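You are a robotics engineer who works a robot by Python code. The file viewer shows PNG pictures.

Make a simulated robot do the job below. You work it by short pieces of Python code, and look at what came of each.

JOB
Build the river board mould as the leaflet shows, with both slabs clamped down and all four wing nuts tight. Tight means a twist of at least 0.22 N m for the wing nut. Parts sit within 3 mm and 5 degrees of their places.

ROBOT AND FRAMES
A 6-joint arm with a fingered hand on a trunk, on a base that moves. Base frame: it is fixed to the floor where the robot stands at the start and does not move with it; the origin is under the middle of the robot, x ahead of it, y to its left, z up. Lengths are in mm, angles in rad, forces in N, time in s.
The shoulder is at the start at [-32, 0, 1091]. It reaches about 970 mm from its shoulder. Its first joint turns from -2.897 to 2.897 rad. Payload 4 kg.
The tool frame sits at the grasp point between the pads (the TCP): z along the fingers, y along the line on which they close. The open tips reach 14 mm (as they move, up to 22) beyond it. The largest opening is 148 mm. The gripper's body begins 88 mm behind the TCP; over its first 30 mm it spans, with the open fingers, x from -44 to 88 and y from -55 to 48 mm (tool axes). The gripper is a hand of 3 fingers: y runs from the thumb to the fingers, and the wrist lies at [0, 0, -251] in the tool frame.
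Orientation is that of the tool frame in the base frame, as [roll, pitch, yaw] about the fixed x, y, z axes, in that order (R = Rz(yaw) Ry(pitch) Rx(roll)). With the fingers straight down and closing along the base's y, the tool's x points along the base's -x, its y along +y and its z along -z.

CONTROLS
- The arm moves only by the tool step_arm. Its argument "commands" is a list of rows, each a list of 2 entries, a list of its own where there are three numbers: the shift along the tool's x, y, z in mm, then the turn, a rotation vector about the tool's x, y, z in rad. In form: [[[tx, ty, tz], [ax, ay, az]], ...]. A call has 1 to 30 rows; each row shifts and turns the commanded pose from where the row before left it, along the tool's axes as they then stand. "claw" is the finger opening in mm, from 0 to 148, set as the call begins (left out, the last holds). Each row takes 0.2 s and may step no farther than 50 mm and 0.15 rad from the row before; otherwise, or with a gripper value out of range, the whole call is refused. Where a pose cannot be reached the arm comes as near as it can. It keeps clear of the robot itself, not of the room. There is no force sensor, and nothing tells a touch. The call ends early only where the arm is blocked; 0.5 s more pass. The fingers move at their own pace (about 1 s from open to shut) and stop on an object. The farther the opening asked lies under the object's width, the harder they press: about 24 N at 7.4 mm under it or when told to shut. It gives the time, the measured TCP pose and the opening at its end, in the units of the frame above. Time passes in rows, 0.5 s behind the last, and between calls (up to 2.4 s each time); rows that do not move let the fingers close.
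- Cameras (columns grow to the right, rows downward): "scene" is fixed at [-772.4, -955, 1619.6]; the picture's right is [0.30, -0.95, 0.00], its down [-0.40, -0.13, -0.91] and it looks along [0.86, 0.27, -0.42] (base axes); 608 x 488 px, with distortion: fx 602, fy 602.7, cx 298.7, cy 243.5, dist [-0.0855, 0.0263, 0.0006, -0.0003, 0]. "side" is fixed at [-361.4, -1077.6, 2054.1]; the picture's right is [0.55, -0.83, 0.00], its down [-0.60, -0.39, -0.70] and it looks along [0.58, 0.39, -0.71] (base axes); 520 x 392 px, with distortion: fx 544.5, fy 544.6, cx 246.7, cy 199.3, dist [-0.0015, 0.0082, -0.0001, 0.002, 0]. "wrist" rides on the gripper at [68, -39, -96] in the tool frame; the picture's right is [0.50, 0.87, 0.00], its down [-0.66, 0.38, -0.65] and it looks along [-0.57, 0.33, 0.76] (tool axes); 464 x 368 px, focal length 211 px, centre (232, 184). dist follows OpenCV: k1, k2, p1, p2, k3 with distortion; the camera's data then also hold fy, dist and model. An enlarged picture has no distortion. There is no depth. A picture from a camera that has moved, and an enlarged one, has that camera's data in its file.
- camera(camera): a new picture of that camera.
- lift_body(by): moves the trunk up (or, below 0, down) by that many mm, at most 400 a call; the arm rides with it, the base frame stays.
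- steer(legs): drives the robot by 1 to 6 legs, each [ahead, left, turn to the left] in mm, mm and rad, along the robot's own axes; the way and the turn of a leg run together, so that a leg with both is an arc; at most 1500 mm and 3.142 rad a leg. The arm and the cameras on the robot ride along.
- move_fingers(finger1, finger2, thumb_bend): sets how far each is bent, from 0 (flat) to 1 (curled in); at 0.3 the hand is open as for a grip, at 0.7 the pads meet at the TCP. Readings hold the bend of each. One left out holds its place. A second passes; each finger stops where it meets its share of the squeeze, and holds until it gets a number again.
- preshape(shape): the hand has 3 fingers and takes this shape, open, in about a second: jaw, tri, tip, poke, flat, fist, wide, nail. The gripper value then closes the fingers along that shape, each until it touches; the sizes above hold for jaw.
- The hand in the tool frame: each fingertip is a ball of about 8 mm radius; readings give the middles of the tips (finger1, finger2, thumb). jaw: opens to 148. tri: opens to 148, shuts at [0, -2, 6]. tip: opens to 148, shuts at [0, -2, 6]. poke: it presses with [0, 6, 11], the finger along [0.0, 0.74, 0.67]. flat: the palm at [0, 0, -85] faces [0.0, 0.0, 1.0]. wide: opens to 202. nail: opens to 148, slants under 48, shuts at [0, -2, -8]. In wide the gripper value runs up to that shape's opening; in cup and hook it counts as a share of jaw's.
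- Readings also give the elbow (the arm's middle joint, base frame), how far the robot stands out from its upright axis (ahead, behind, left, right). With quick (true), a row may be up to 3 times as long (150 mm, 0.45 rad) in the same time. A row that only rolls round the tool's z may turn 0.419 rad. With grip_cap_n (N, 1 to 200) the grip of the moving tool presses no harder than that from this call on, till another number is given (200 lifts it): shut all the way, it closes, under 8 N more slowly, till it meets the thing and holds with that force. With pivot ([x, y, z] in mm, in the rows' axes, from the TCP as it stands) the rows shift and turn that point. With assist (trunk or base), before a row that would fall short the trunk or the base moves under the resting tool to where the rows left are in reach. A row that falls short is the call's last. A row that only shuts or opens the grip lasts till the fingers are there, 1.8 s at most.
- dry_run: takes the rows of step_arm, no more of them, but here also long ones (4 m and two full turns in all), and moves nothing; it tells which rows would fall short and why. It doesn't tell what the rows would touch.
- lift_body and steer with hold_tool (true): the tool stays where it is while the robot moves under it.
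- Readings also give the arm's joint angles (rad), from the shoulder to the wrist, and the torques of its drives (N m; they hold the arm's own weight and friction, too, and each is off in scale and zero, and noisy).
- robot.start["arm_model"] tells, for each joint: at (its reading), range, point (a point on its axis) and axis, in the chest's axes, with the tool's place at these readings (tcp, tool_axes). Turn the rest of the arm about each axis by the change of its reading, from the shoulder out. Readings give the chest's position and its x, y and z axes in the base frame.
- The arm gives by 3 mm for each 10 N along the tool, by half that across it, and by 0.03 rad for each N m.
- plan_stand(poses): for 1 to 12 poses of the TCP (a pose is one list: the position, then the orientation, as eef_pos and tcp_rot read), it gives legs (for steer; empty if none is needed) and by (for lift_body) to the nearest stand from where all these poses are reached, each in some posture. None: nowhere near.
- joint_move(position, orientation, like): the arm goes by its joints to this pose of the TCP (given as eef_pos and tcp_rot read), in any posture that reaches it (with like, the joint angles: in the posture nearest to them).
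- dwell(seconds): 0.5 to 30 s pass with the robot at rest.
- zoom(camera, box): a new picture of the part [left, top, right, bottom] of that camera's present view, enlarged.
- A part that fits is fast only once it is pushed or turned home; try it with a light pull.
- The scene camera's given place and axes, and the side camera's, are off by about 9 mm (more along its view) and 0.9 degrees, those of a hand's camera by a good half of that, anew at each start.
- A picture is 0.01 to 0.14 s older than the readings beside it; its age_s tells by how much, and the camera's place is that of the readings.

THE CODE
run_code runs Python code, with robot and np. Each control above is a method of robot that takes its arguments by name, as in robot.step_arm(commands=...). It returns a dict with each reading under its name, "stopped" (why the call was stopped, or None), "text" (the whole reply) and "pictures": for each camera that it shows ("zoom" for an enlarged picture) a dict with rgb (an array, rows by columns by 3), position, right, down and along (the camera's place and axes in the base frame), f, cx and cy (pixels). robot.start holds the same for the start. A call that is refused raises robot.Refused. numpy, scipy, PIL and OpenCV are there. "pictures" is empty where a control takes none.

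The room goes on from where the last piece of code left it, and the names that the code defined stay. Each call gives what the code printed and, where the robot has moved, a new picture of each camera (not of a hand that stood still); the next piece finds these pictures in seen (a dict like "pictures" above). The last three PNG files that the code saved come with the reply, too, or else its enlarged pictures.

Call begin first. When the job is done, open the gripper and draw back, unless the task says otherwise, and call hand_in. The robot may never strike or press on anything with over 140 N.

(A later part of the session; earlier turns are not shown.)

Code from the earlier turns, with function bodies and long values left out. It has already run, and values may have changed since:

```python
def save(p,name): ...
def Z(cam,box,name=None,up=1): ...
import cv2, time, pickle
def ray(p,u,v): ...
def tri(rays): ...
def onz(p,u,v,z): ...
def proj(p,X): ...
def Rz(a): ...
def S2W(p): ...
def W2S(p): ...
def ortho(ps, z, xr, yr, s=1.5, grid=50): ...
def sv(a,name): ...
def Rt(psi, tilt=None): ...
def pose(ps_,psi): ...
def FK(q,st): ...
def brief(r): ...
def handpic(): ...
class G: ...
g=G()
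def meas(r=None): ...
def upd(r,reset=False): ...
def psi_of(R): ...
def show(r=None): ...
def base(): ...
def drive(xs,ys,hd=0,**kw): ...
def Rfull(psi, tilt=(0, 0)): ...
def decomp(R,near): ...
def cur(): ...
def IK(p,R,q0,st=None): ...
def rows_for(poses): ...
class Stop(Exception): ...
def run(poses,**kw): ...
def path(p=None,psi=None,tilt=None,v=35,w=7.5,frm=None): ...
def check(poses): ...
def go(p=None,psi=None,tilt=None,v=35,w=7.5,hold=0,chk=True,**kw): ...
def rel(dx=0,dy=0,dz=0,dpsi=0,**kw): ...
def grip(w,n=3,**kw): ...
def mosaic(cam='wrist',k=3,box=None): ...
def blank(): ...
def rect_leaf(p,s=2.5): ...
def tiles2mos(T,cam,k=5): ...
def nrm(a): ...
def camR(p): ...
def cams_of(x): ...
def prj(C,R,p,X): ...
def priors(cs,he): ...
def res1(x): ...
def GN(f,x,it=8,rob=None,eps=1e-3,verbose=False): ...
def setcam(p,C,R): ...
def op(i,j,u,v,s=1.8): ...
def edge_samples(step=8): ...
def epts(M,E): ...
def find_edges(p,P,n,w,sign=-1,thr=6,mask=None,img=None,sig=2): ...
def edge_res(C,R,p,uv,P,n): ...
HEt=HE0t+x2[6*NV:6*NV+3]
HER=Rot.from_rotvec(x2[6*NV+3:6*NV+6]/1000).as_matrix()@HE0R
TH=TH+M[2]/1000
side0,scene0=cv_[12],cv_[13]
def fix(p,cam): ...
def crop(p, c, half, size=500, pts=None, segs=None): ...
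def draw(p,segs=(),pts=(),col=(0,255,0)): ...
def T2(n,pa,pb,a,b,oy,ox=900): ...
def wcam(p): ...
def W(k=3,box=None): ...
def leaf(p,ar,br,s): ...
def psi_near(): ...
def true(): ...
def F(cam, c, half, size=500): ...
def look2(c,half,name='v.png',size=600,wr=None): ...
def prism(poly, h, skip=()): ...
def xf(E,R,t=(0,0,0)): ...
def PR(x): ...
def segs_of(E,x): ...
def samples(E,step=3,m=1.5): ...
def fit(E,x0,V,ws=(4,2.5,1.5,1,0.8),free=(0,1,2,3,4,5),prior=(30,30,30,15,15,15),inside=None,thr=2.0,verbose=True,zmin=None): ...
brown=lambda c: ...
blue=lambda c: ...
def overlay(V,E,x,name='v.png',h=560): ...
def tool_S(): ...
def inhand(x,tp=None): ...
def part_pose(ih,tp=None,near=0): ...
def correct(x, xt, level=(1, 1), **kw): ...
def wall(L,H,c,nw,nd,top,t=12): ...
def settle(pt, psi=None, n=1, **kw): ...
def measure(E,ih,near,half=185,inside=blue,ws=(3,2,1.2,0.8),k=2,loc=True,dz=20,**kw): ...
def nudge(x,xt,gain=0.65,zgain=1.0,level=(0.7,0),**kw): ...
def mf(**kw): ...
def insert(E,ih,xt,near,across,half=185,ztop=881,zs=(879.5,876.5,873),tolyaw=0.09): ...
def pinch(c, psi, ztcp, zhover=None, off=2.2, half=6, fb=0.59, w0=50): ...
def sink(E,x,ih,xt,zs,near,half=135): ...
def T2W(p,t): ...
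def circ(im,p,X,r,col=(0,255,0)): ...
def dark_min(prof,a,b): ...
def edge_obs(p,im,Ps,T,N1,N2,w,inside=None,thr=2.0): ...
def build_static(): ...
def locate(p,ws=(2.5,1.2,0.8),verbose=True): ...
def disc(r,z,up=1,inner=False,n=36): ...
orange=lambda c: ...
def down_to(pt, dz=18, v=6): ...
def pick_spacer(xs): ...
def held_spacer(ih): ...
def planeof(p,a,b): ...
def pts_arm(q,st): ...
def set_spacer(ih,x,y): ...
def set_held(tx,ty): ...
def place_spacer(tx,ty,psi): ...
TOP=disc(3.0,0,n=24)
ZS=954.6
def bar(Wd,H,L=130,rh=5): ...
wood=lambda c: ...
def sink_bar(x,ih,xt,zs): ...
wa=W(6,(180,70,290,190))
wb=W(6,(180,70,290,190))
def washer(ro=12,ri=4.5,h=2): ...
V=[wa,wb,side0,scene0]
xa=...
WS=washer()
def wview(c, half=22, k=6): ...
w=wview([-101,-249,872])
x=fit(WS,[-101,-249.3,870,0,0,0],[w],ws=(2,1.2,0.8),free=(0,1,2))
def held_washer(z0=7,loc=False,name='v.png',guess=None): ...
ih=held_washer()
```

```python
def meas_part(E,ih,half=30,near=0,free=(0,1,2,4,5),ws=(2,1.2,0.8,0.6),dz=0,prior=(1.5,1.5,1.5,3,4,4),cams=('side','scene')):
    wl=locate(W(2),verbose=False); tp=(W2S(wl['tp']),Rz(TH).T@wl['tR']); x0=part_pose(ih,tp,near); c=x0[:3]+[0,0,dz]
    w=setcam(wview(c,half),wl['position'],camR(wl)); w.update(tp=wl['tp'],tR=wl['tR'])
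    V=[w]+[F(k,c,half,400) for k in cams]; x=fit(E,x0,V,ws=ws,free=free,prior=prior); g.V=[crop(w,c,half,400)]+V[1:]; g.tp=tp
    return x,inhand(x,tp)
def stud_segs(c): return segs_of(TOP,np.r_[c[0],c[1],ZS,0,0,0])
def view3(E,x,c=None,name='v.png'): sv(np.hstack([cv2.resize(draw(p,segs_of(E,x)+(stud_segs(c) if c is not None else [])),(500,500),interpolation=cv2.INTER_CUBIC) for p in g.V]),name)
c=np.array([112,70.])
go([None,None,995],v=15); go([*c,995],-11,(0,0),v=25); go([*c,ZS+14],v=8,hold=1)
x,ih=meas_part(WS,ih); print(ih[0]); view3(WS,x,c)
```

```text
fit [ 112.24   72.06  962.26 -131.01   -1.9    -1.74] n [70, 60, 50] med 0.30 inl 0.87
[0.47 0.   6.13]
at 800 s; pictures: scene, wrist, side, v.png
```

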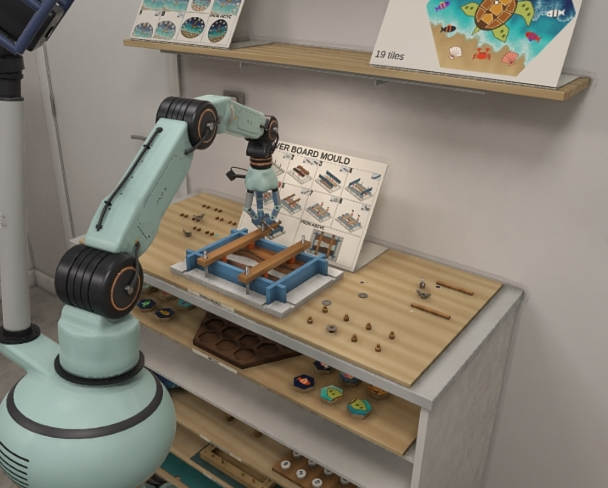

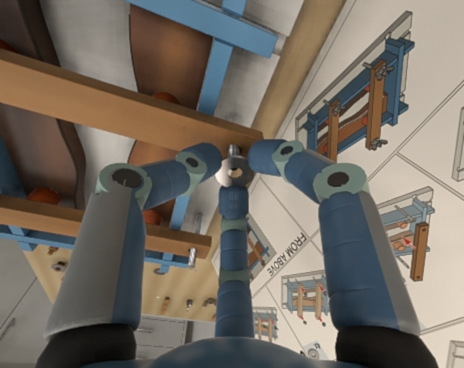

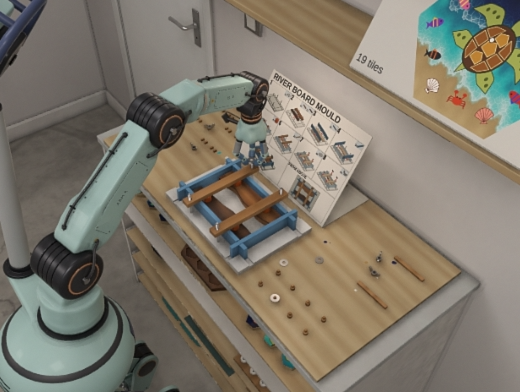

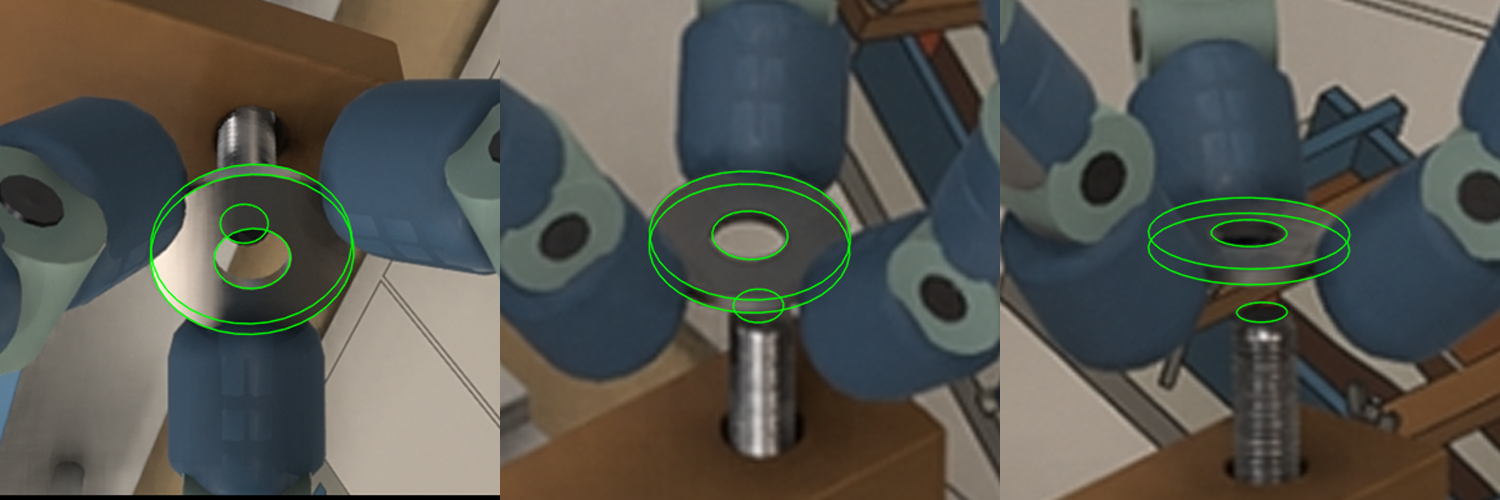

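```python
def align(E,x,ih,c,z,tol=0.45,n=5,near=0,**kw):
    for k in range(n):
        e=c-x[:2]
        if np.hypot(*e)<tol and abs(x[2]-z)<1.2: break
        rel(0.65*e[0],0.65*e[1],0.8*(z-x[2]),v=2.5,hold=1); x,ih=meas_part(E,ih,near=near,**kw)
    return x,ih
def washer_on(x,ih,c):
    x,ih=align(WS,x,ih,c,ZS+2.2); z0=ih[0][2]
    rel(0,0,ZS-3-x[2],v=1.3,hold=1); x,ih=meas_part(WS,ih); print('in hand',ih[0],'was',z0); view3(WS,x,c)
    return x,ih,(x[2]<ZS-1.5 and np.hypot(*(x[:2]-c))<1)
x,ih,ok=washer_on(x,ih,c); print(ok)
```

```text
fit [ 111.95   70.77  958.05 -131.     -1.87   -1.8 ] n [66, 60, 48] med 0.21 inl 0.90
fit [ 112.68   70.02  957.06 -131.02   -2.23   -1.68] n [68, 57, 51] med 0.37 inl 0.89
fit [ 112.05   70.08  956.81 -131.01    0.46   -0.81] n [69, 58, 51] med 0.25 inl 0.92
fit [ 112.     70.3   951.26 -131.02    0.06    0.67] n [67, 58, 50] med 0.39 inl 0.89
in hand [ 0.49 -0.8   6.17] was 6.416281982652643
True
at 803 s; pictures: scene, wrist, side, v.png
```

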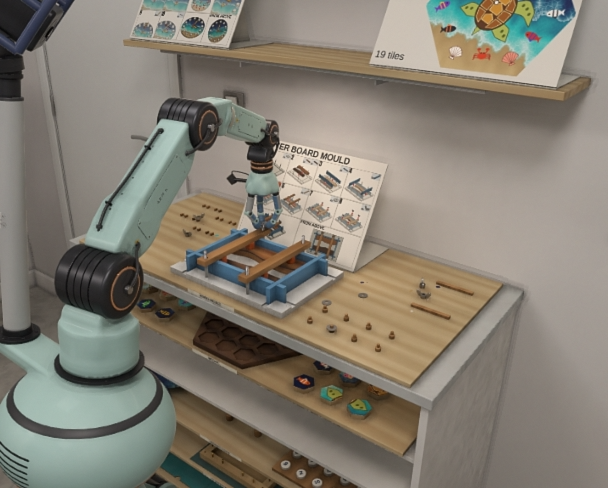

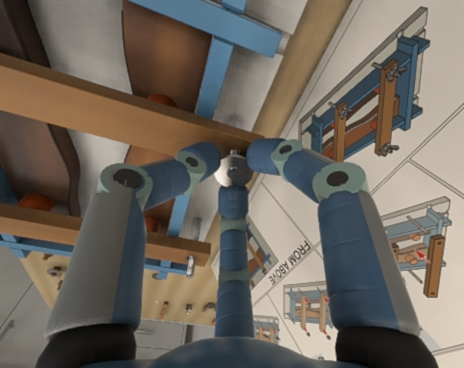

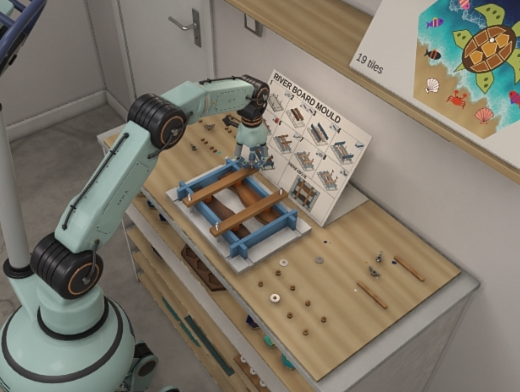

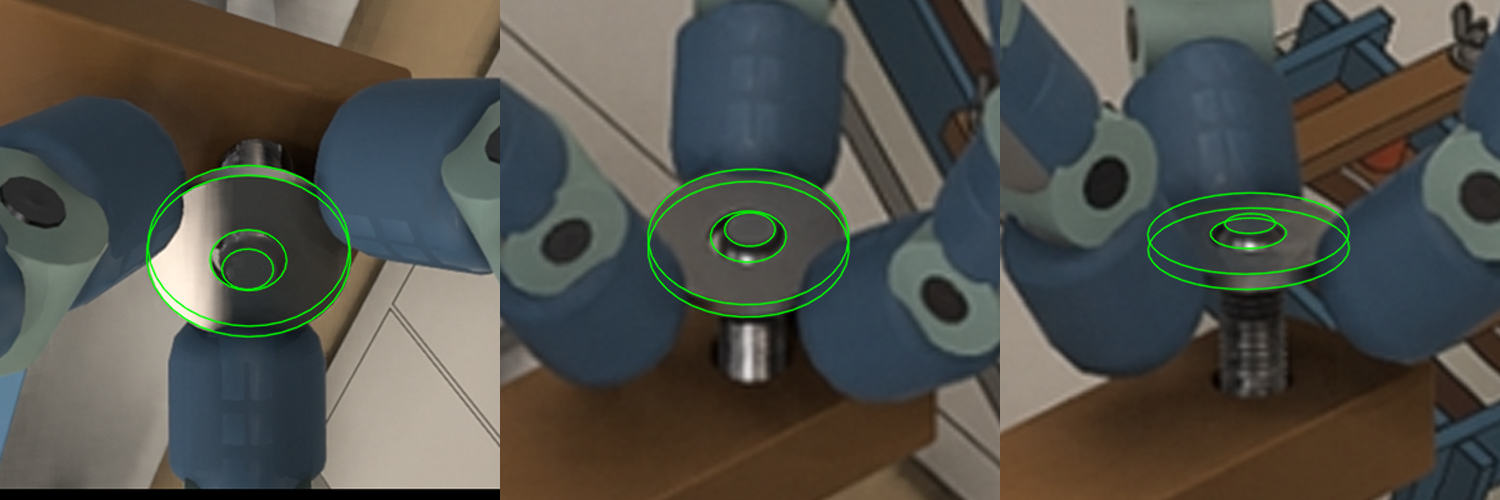

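```python
def washer_release(c,name='v2.png',dz=-5.3):
    rel(dz=dz,v=1.8,hold=1); grip(42,4); rel(dz=45,v=9,hold=1)
    wl=locate(W(2),verbose=False); w=setcam(wview([*c,935],25),wl['position'],camR(wl)); V=[w]+[F(k,[*c,938],25,400) for k in('side','scene')]
    x=fit(WS,[*c,933.9,0,0,0],V,ws=(2,1.2,0.8),free=(0,1,2)); sv(np.hstack([draw(p,segs_of(WS,x)) for p in [crop(w,[*c,938],25,400)]+V[1:]]),name); return x
xwBL=washer_release(c)
def pick_peg_washer(cx,cy,psi):
    go([None,None,1000]); go([cx,cy,1000],psi,(0,0),claw=37); go([cx,cy,905],v=20)
    down_to([cx,cy,878.5],dz=16,v=4)
    for k in range(2):
        w=wview([cx,cy,872]); x=fit(WS,[cx,cy,871,0,0,0],[w],ws=(2.5,1.2,0.8),free=(0,1,2)); p=W2S(w['tp']); d=x[:3]-p+[0,0,6.2]; print('offset',d)
        if np.hypot(d[0],d[1])<1.2 and abs(d[2])<0.8: break
        rel(0.7*d[0],0.7*d[1],np.clip(0.8*d[2],-1.5,1.5),hold=1)
    grip(0,6,grip_cap_n=5); show(); rel(dz=10,v=3); rel(dz=25,v=8,hold=1)
    return held_washer()
ih=pick_peg_washer(-101,-309,120)
```

```text
fit [112.2   69.75 934.     0.     0.     0.  ] n [29, 29, 38] med 0.60 inl 0.69
down [-101.25 -308.77  879.99] err [-0.25  0.23  1.49]
fit [-100.86 -309.44  871.45    0.      0.      0.  ] n [71] med 0.09 inl 0.96
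offset [ 0.39 -0.67 -2.34]
fit [-101.57 -310.17  871.09    0.      0.      0.  ] n [71] med 0.07 inl 0.96
offset [-0.19 -0.04 -0.07]
t 817.7 S [-102.19 -310.35  877.5 ] psi 120.1 tilt [-0.19 -0.01] dcmd [-0.97 -1.27  0.99] w 18.1 stop None
   q [0.538, 0.435, 0.0, 1.92, 0.133, 0.656, -2.733] tau [0.81, -18.5, -0.44, -4.28, 0.14, -0.32, -0.14] tips [[15.2, 7.0, 6.7], [-15.8, 9.5, 5.4], [0.7, -16.8, 5.5]]
fit [-101.34 -312.06  903.89    0.     -3.34    1.02] n [29] med 1.18 inl 0.48
in hand [ 0.93 -1.83  7.3 ]
at 821 s; pictures: scene, wrist, side, v2.png, v.png
```

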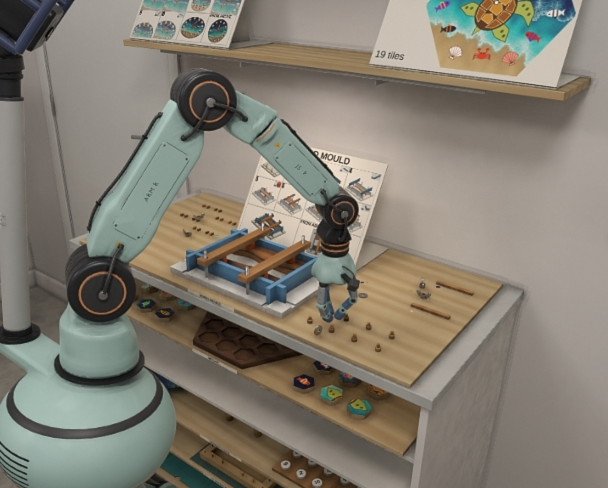

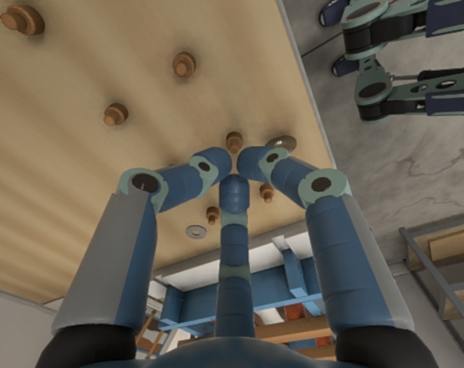

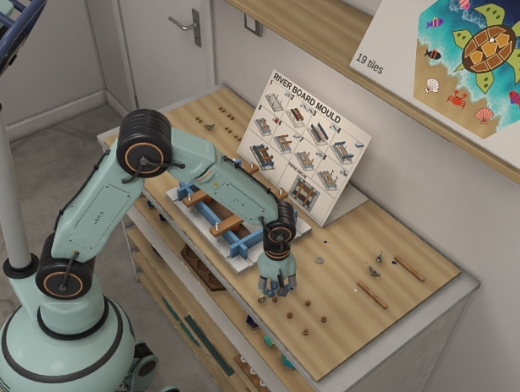

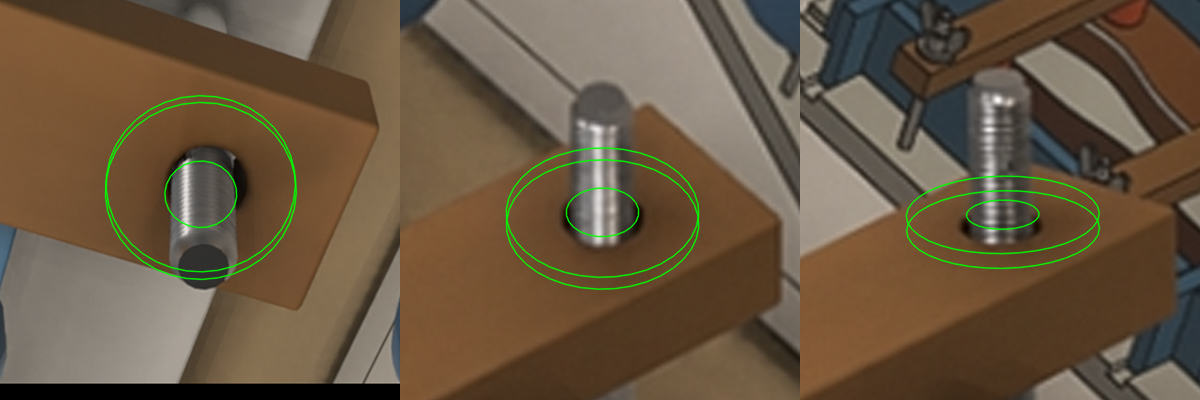

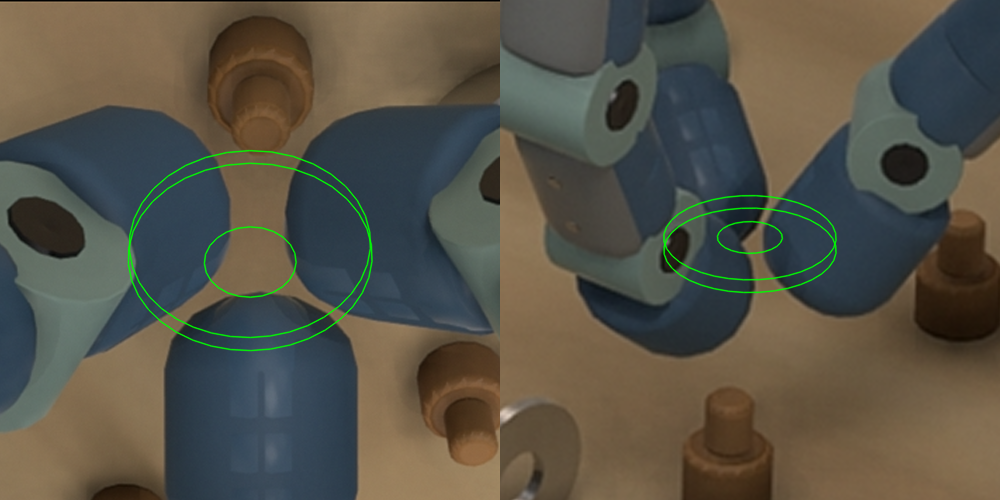

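```python
upd(robot.dwell(seconds=2))
go([None,None,1000],claw=100); go([-150,-300,1040],60,claw=148,hold=1)
a=fix(mosaic('side',4,(95,75,470,390)),'side'); sv(a['rgb'],'v.png')
w=W(3); sv(w['rgb'],'v2.png')
```

```text
at 826 s; pictures: scene, wrist, side, v.png, v2.png
```

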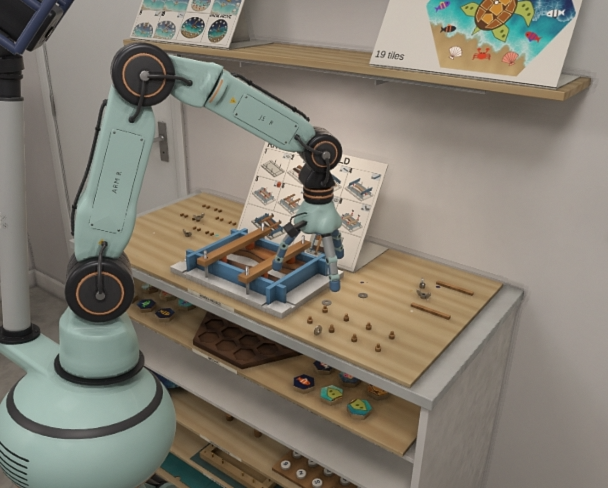

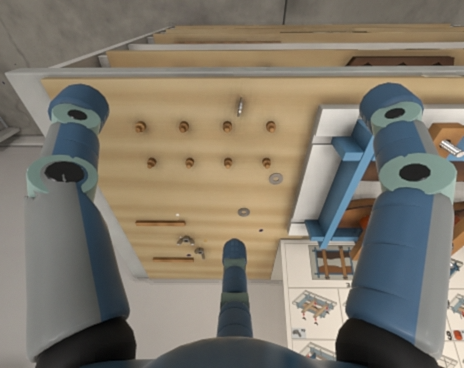

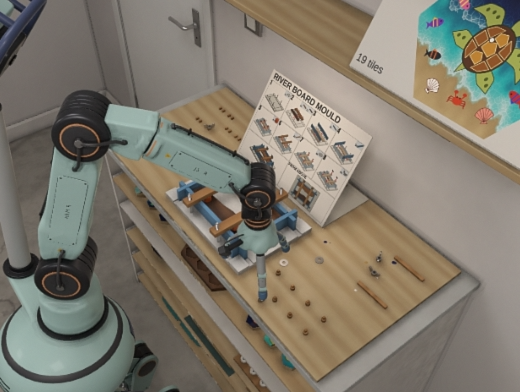

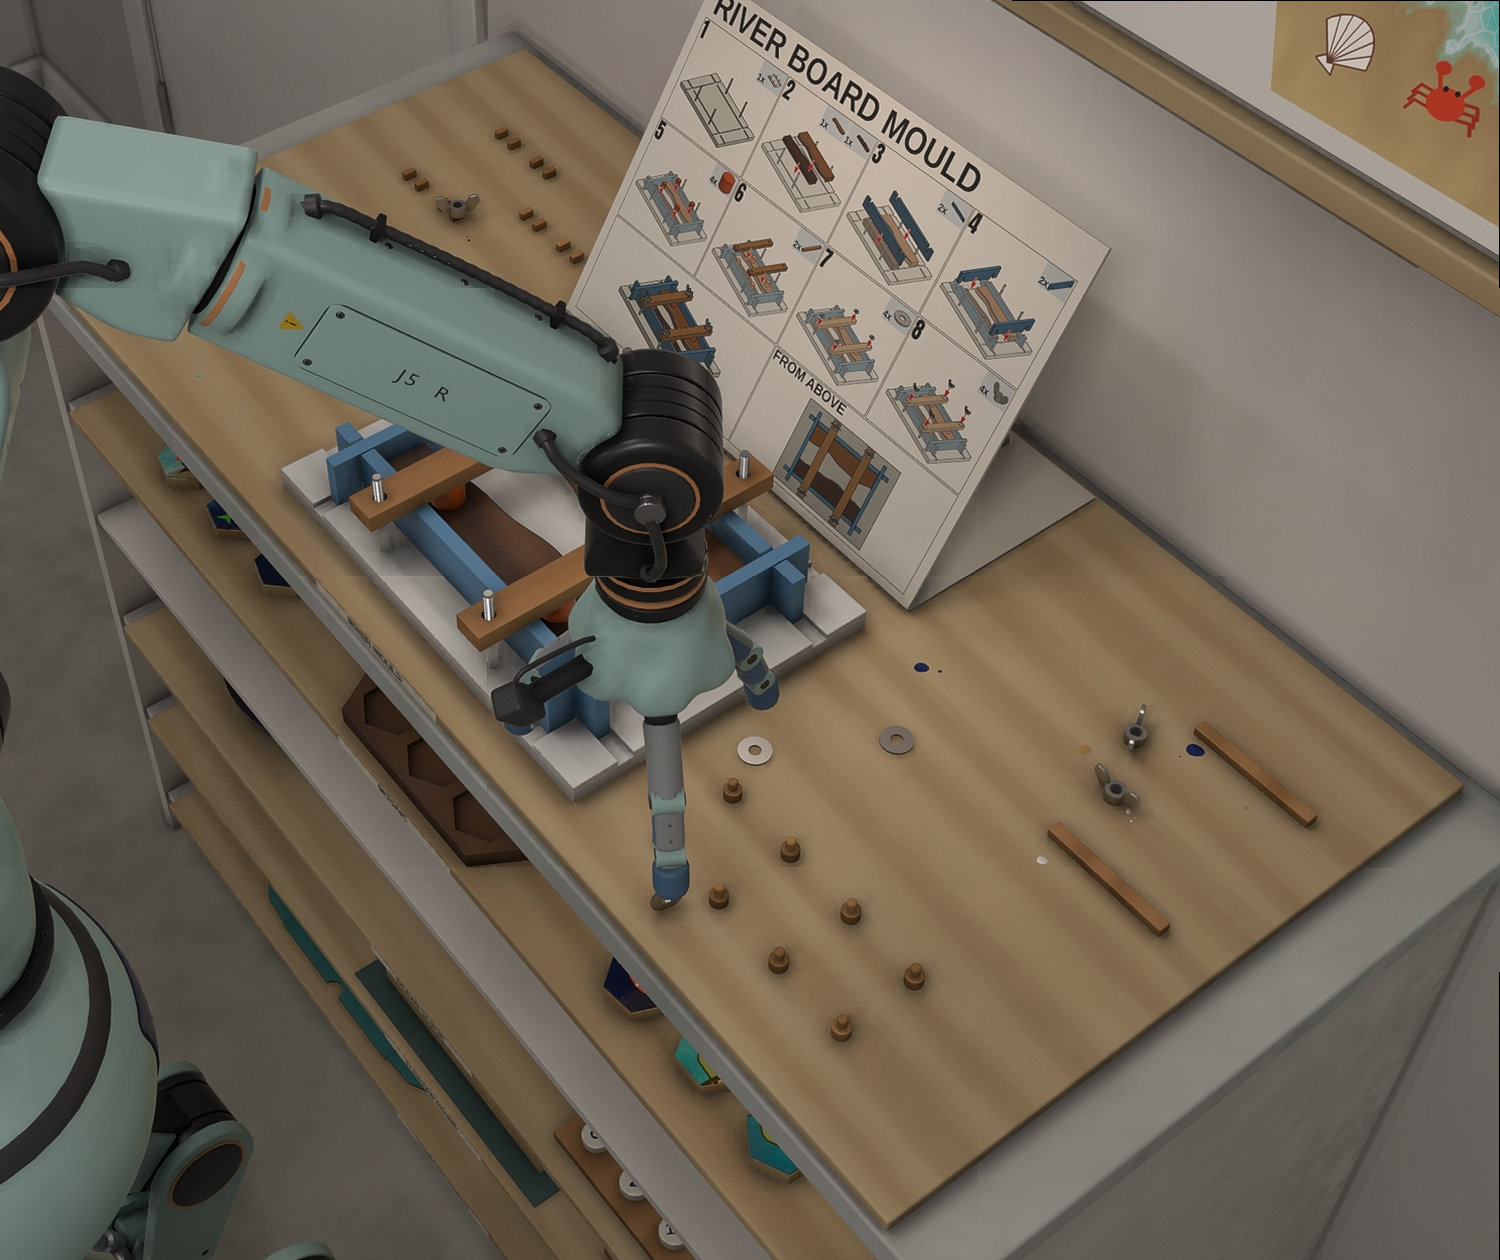

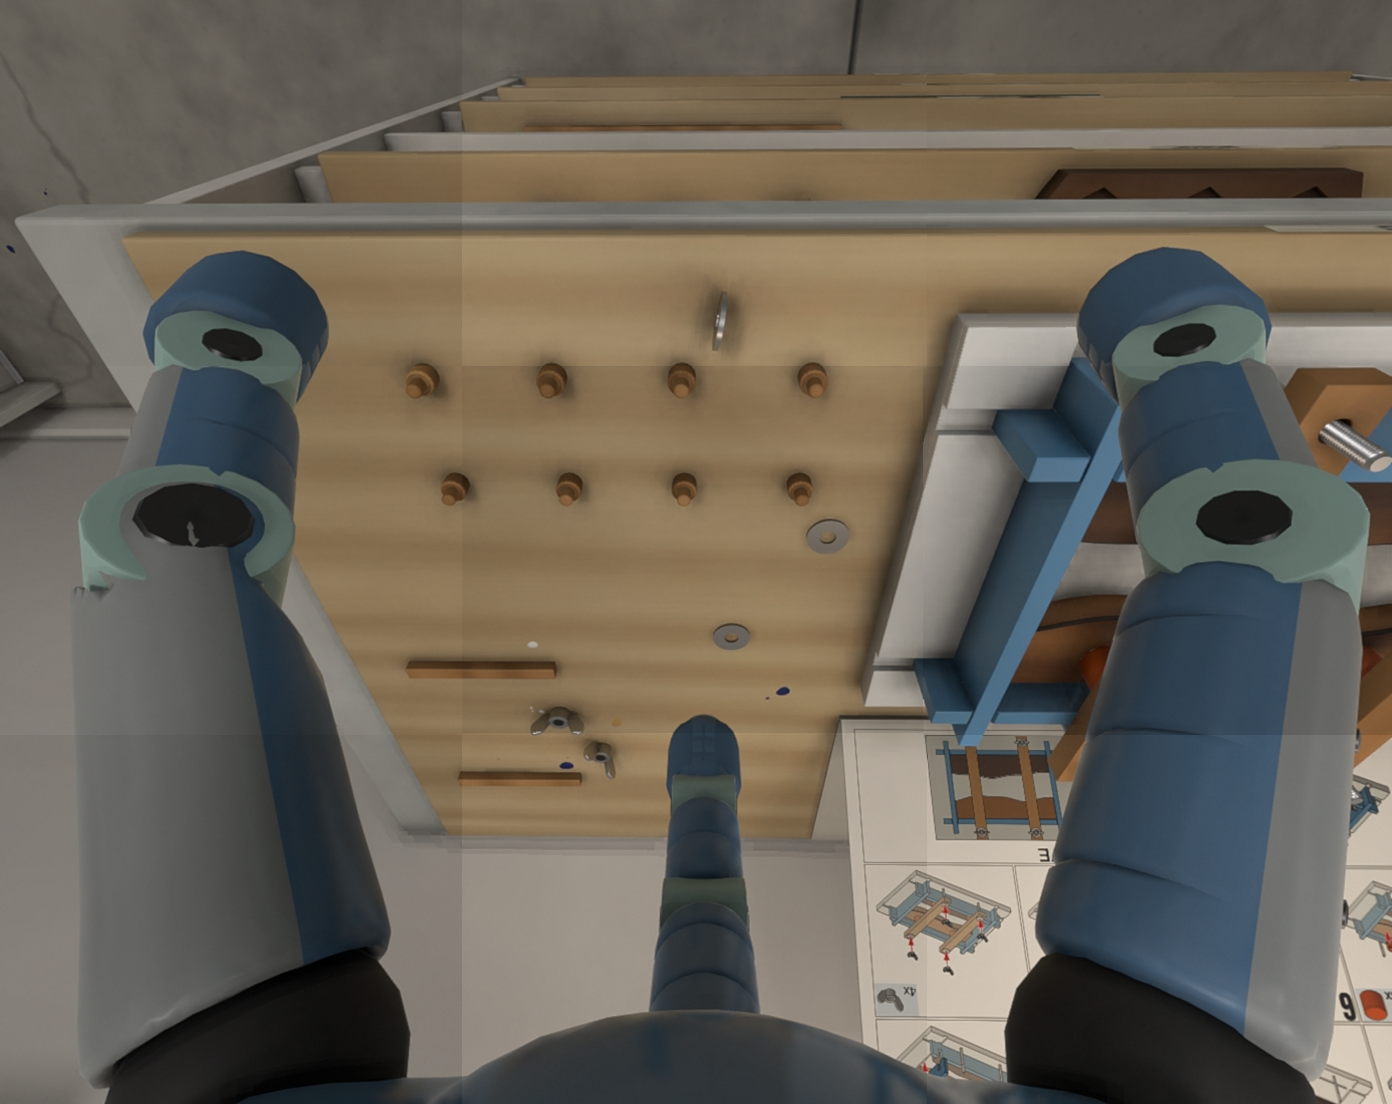

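```python
go([-60,-100,1040],60); go([60,90,1020],60,hold=1); w1=W(3)
go([40,0,1020],150,hold=1); w2=W(3)
sv(w1['rgb'][:800],'v.png'); sv(w2['rgb'][:800],'v2.png')
```

```text
at 832 s; pictures: scene, wrist, side, v.png, v2.png
```

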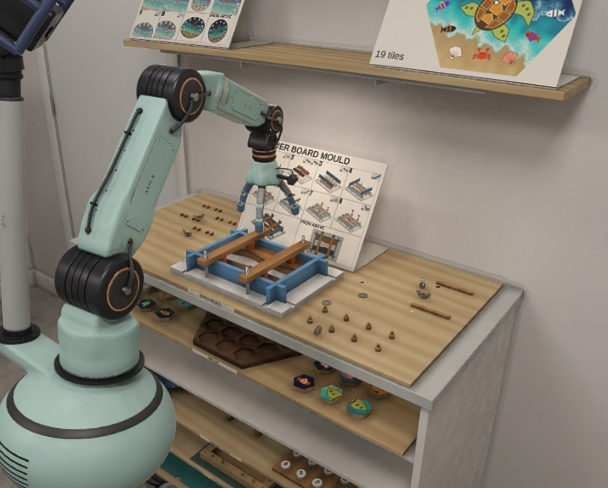

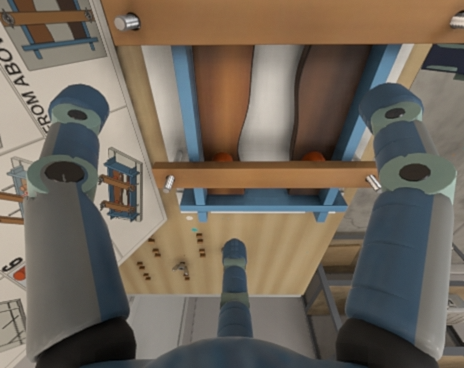

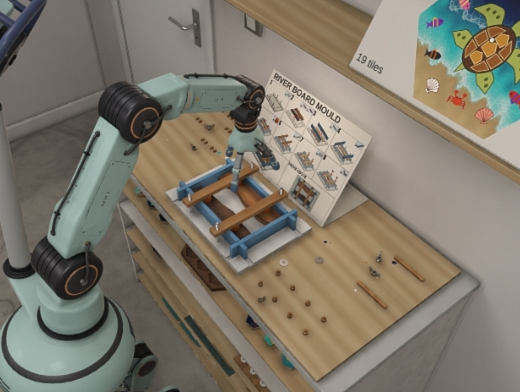

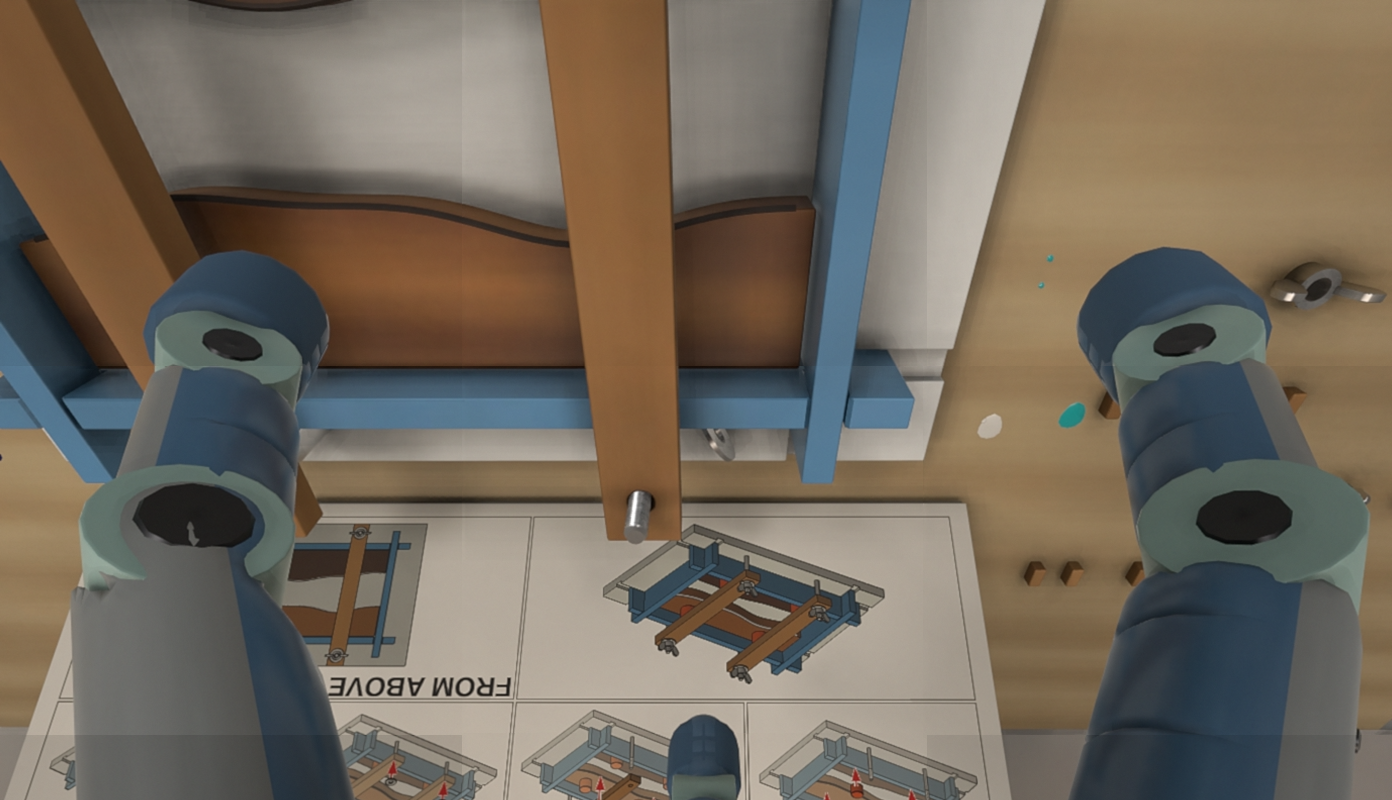

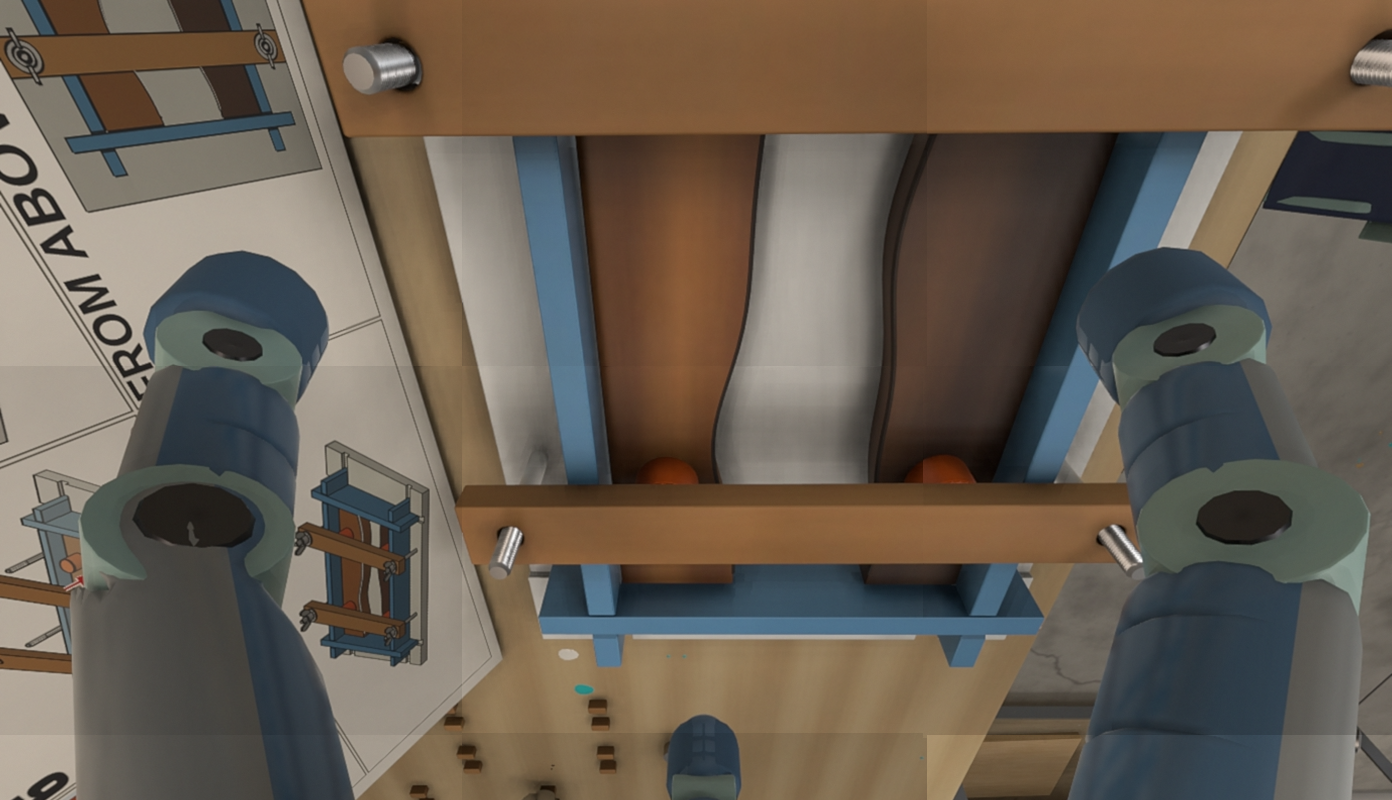

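```python
import inspect, time
show()
print(g.st.keys())
```

```text
t 832.5 S [  40.98    0.92 1018.8 ] psi 150.4 tilt [-0.1   0.12] dcmd [ 0.98  0.92 -1.2 ] w 147.4 stop None
   q [-0.138, 0.391, 0.0, 1.468, -0.023, 1.122, -2.477] tau [-0.22, -19.63, -0.28, -6.4, -0.09, -0.27, -0.14] tips [[71.5, 41.1, 5.8], [-70.3, 41.7, 6.1], [-0.5, -81.8, 6.0]]
dict_keys(['stopped', 'text', 'time_s', 'eef_pos', 'tcp_rot', 'width', 'shape', 'bend', 'fingertips', 'joint angles', 'joint torques', 'elbow', "joints allow a turn about the tool's z of", 'trunk travel left (down, up)', 'robot x, y, heading', 'stands out', 'chest position', 'chest axes', 'pictures'])
at 832 s; pictures: none, as the robot has not moved
```

```python
a=fix(mosaic('side',2),'side'); b=fix(mosaic('scene',2),'scene')
sv(a['rgb'],'a.png'); sv(b['rgb'],'b.png')
w=W(2); sv(w['rgb'],'c.png')
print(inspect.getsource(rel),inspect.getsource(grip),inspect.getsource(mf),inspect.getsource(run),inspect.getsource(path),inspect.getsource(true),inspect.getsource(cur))
```

```text
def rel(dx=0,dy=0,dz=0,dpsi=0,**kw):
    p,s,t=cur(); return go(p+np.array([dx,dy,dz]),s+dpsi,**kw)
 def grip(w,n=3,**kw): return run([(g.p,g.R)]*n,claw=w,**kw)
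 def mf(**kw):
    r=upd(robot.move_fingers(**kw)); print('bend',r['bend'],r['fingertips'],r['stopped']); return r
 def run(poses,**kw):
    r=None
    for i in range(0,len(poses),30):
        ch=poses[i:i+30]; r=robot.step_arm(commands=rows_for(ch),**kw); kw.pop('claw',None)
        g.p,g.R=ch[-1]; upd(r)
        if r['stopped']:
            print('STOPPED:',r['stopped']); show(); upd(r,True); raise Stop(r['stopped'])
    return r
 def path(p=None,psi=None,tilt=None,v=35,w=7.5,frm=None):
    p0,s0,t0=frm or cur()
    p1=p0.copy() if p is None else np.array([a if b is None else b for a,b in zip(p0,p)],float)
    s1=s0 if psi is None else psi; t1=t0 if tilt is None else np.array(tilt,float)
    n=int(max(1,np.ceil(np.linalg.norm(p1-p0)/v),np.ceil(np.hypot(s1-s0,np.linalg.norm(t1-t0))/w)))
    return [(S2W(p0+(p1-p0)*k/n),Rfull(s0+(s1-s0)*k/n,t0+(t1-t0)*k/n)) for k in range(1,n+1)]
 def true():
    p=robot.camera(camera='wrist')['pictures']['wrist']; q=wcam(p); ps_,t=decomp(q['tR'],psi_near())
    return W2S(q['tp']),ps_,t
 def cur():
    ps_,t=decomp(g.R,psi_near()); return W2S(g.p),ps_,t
at 832 s; pictures: a.png, b.png, c.png
```

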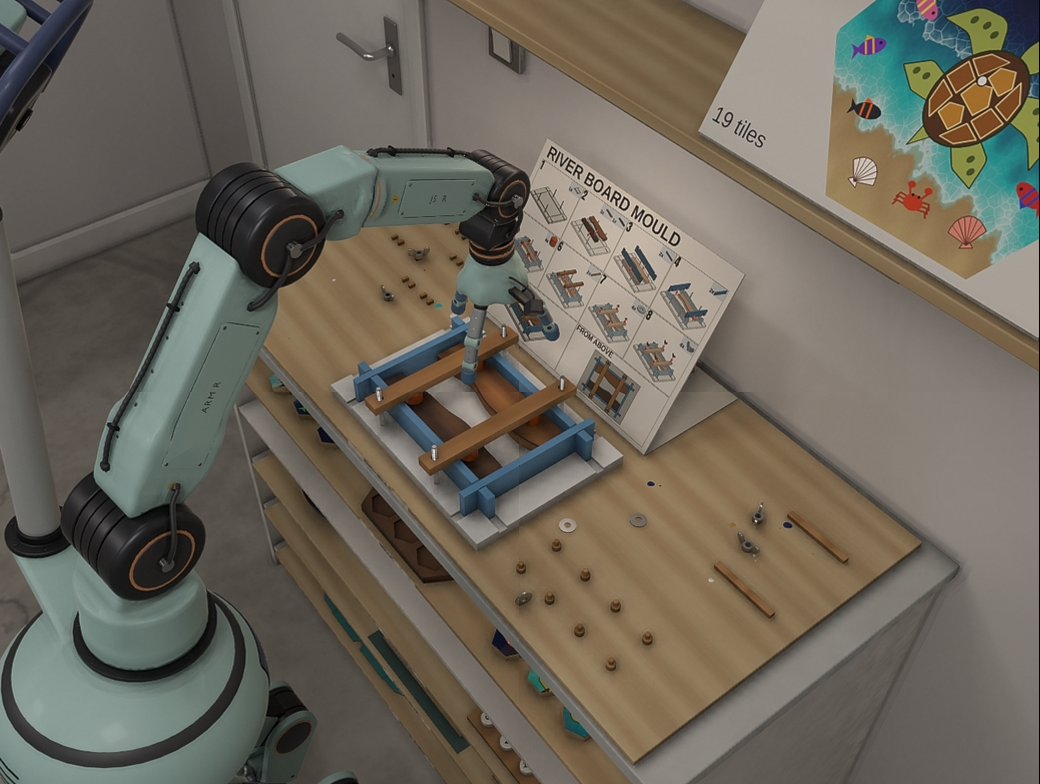

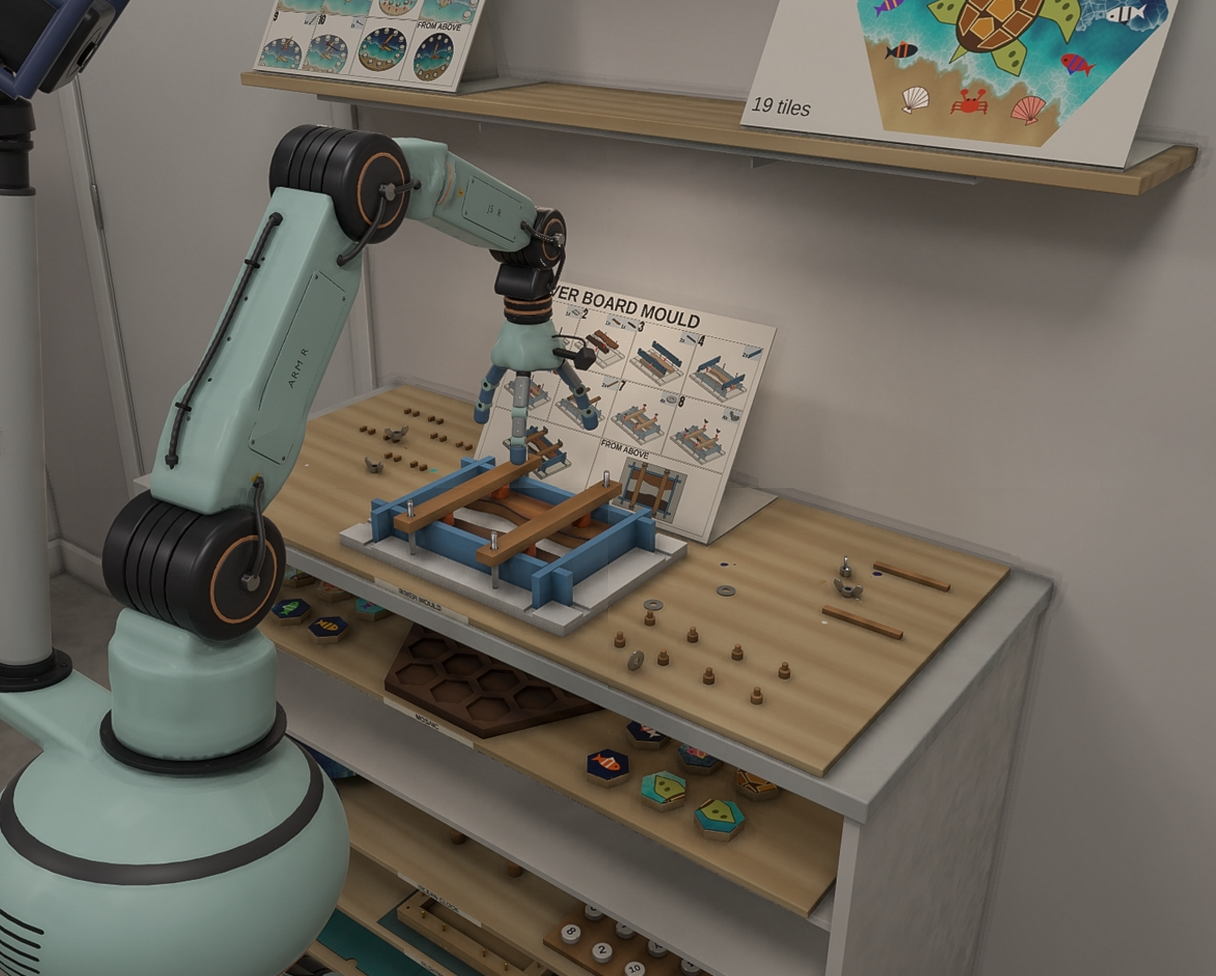

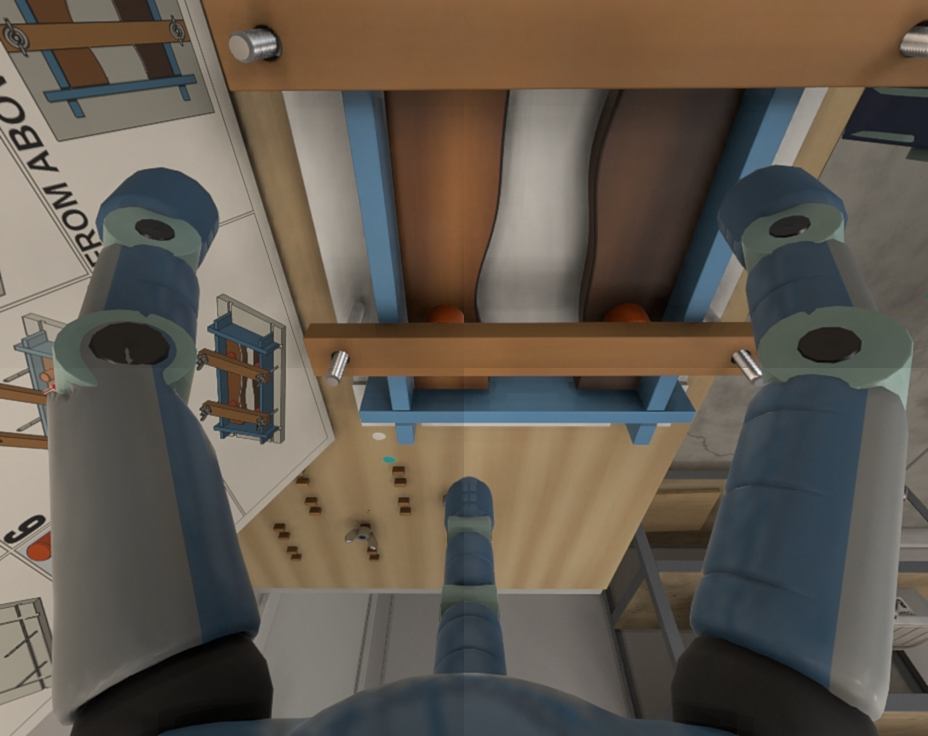

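```python
go([78,-281,1020],-11,(0,0),claw=60)
r=upd(robot.preshape(shape='nail')); show()
go([78,-281,920],claw=34,v=25,hold=3); show()
w=W(2); sv(w['rgb'],'a.png')
look2([78,-281,905],75,'b.png')
```

```text
t 838.1 S [  78.17 -281.47 1018.6 ] psi -10.8 tilt [-0.21 -0.02] dcmd [ 0.17 -0.47 -1.4 ] w 140.7 stop None
   q [0.363, 0.599, 0.0, 1.115, 0.061, 1.279, -0.183] tau [1.05, -23.2, -0.33, -6.32, 0.03, -0.33, -0.15] tips [[69.8, 40.1, 6.4], [-70.4, 39.8, 6.2], [-0.2, -79.8, 6.9]]
t 840.1 S [  78.31 -278.87  920.2 ] psi -10.8 tilt [-0.21 -0.02] dcmd [0.31 2.13 0.2 ] w 46.5 stop None
   q [0.351, 0.691, 0.0, 1.237, 0.065, 1.063, -0.187] tau [1.26, -24.12, -0.32, -5.96, 0.0, -0.26, -0.14] tips [[23.1, 13.2, -8.6], [-23.3, 14.1, -8.7], [-0.3, -30.9, -7.3]]
at 840 s; pictures: scene, wrist, side, a.png, b.png
```

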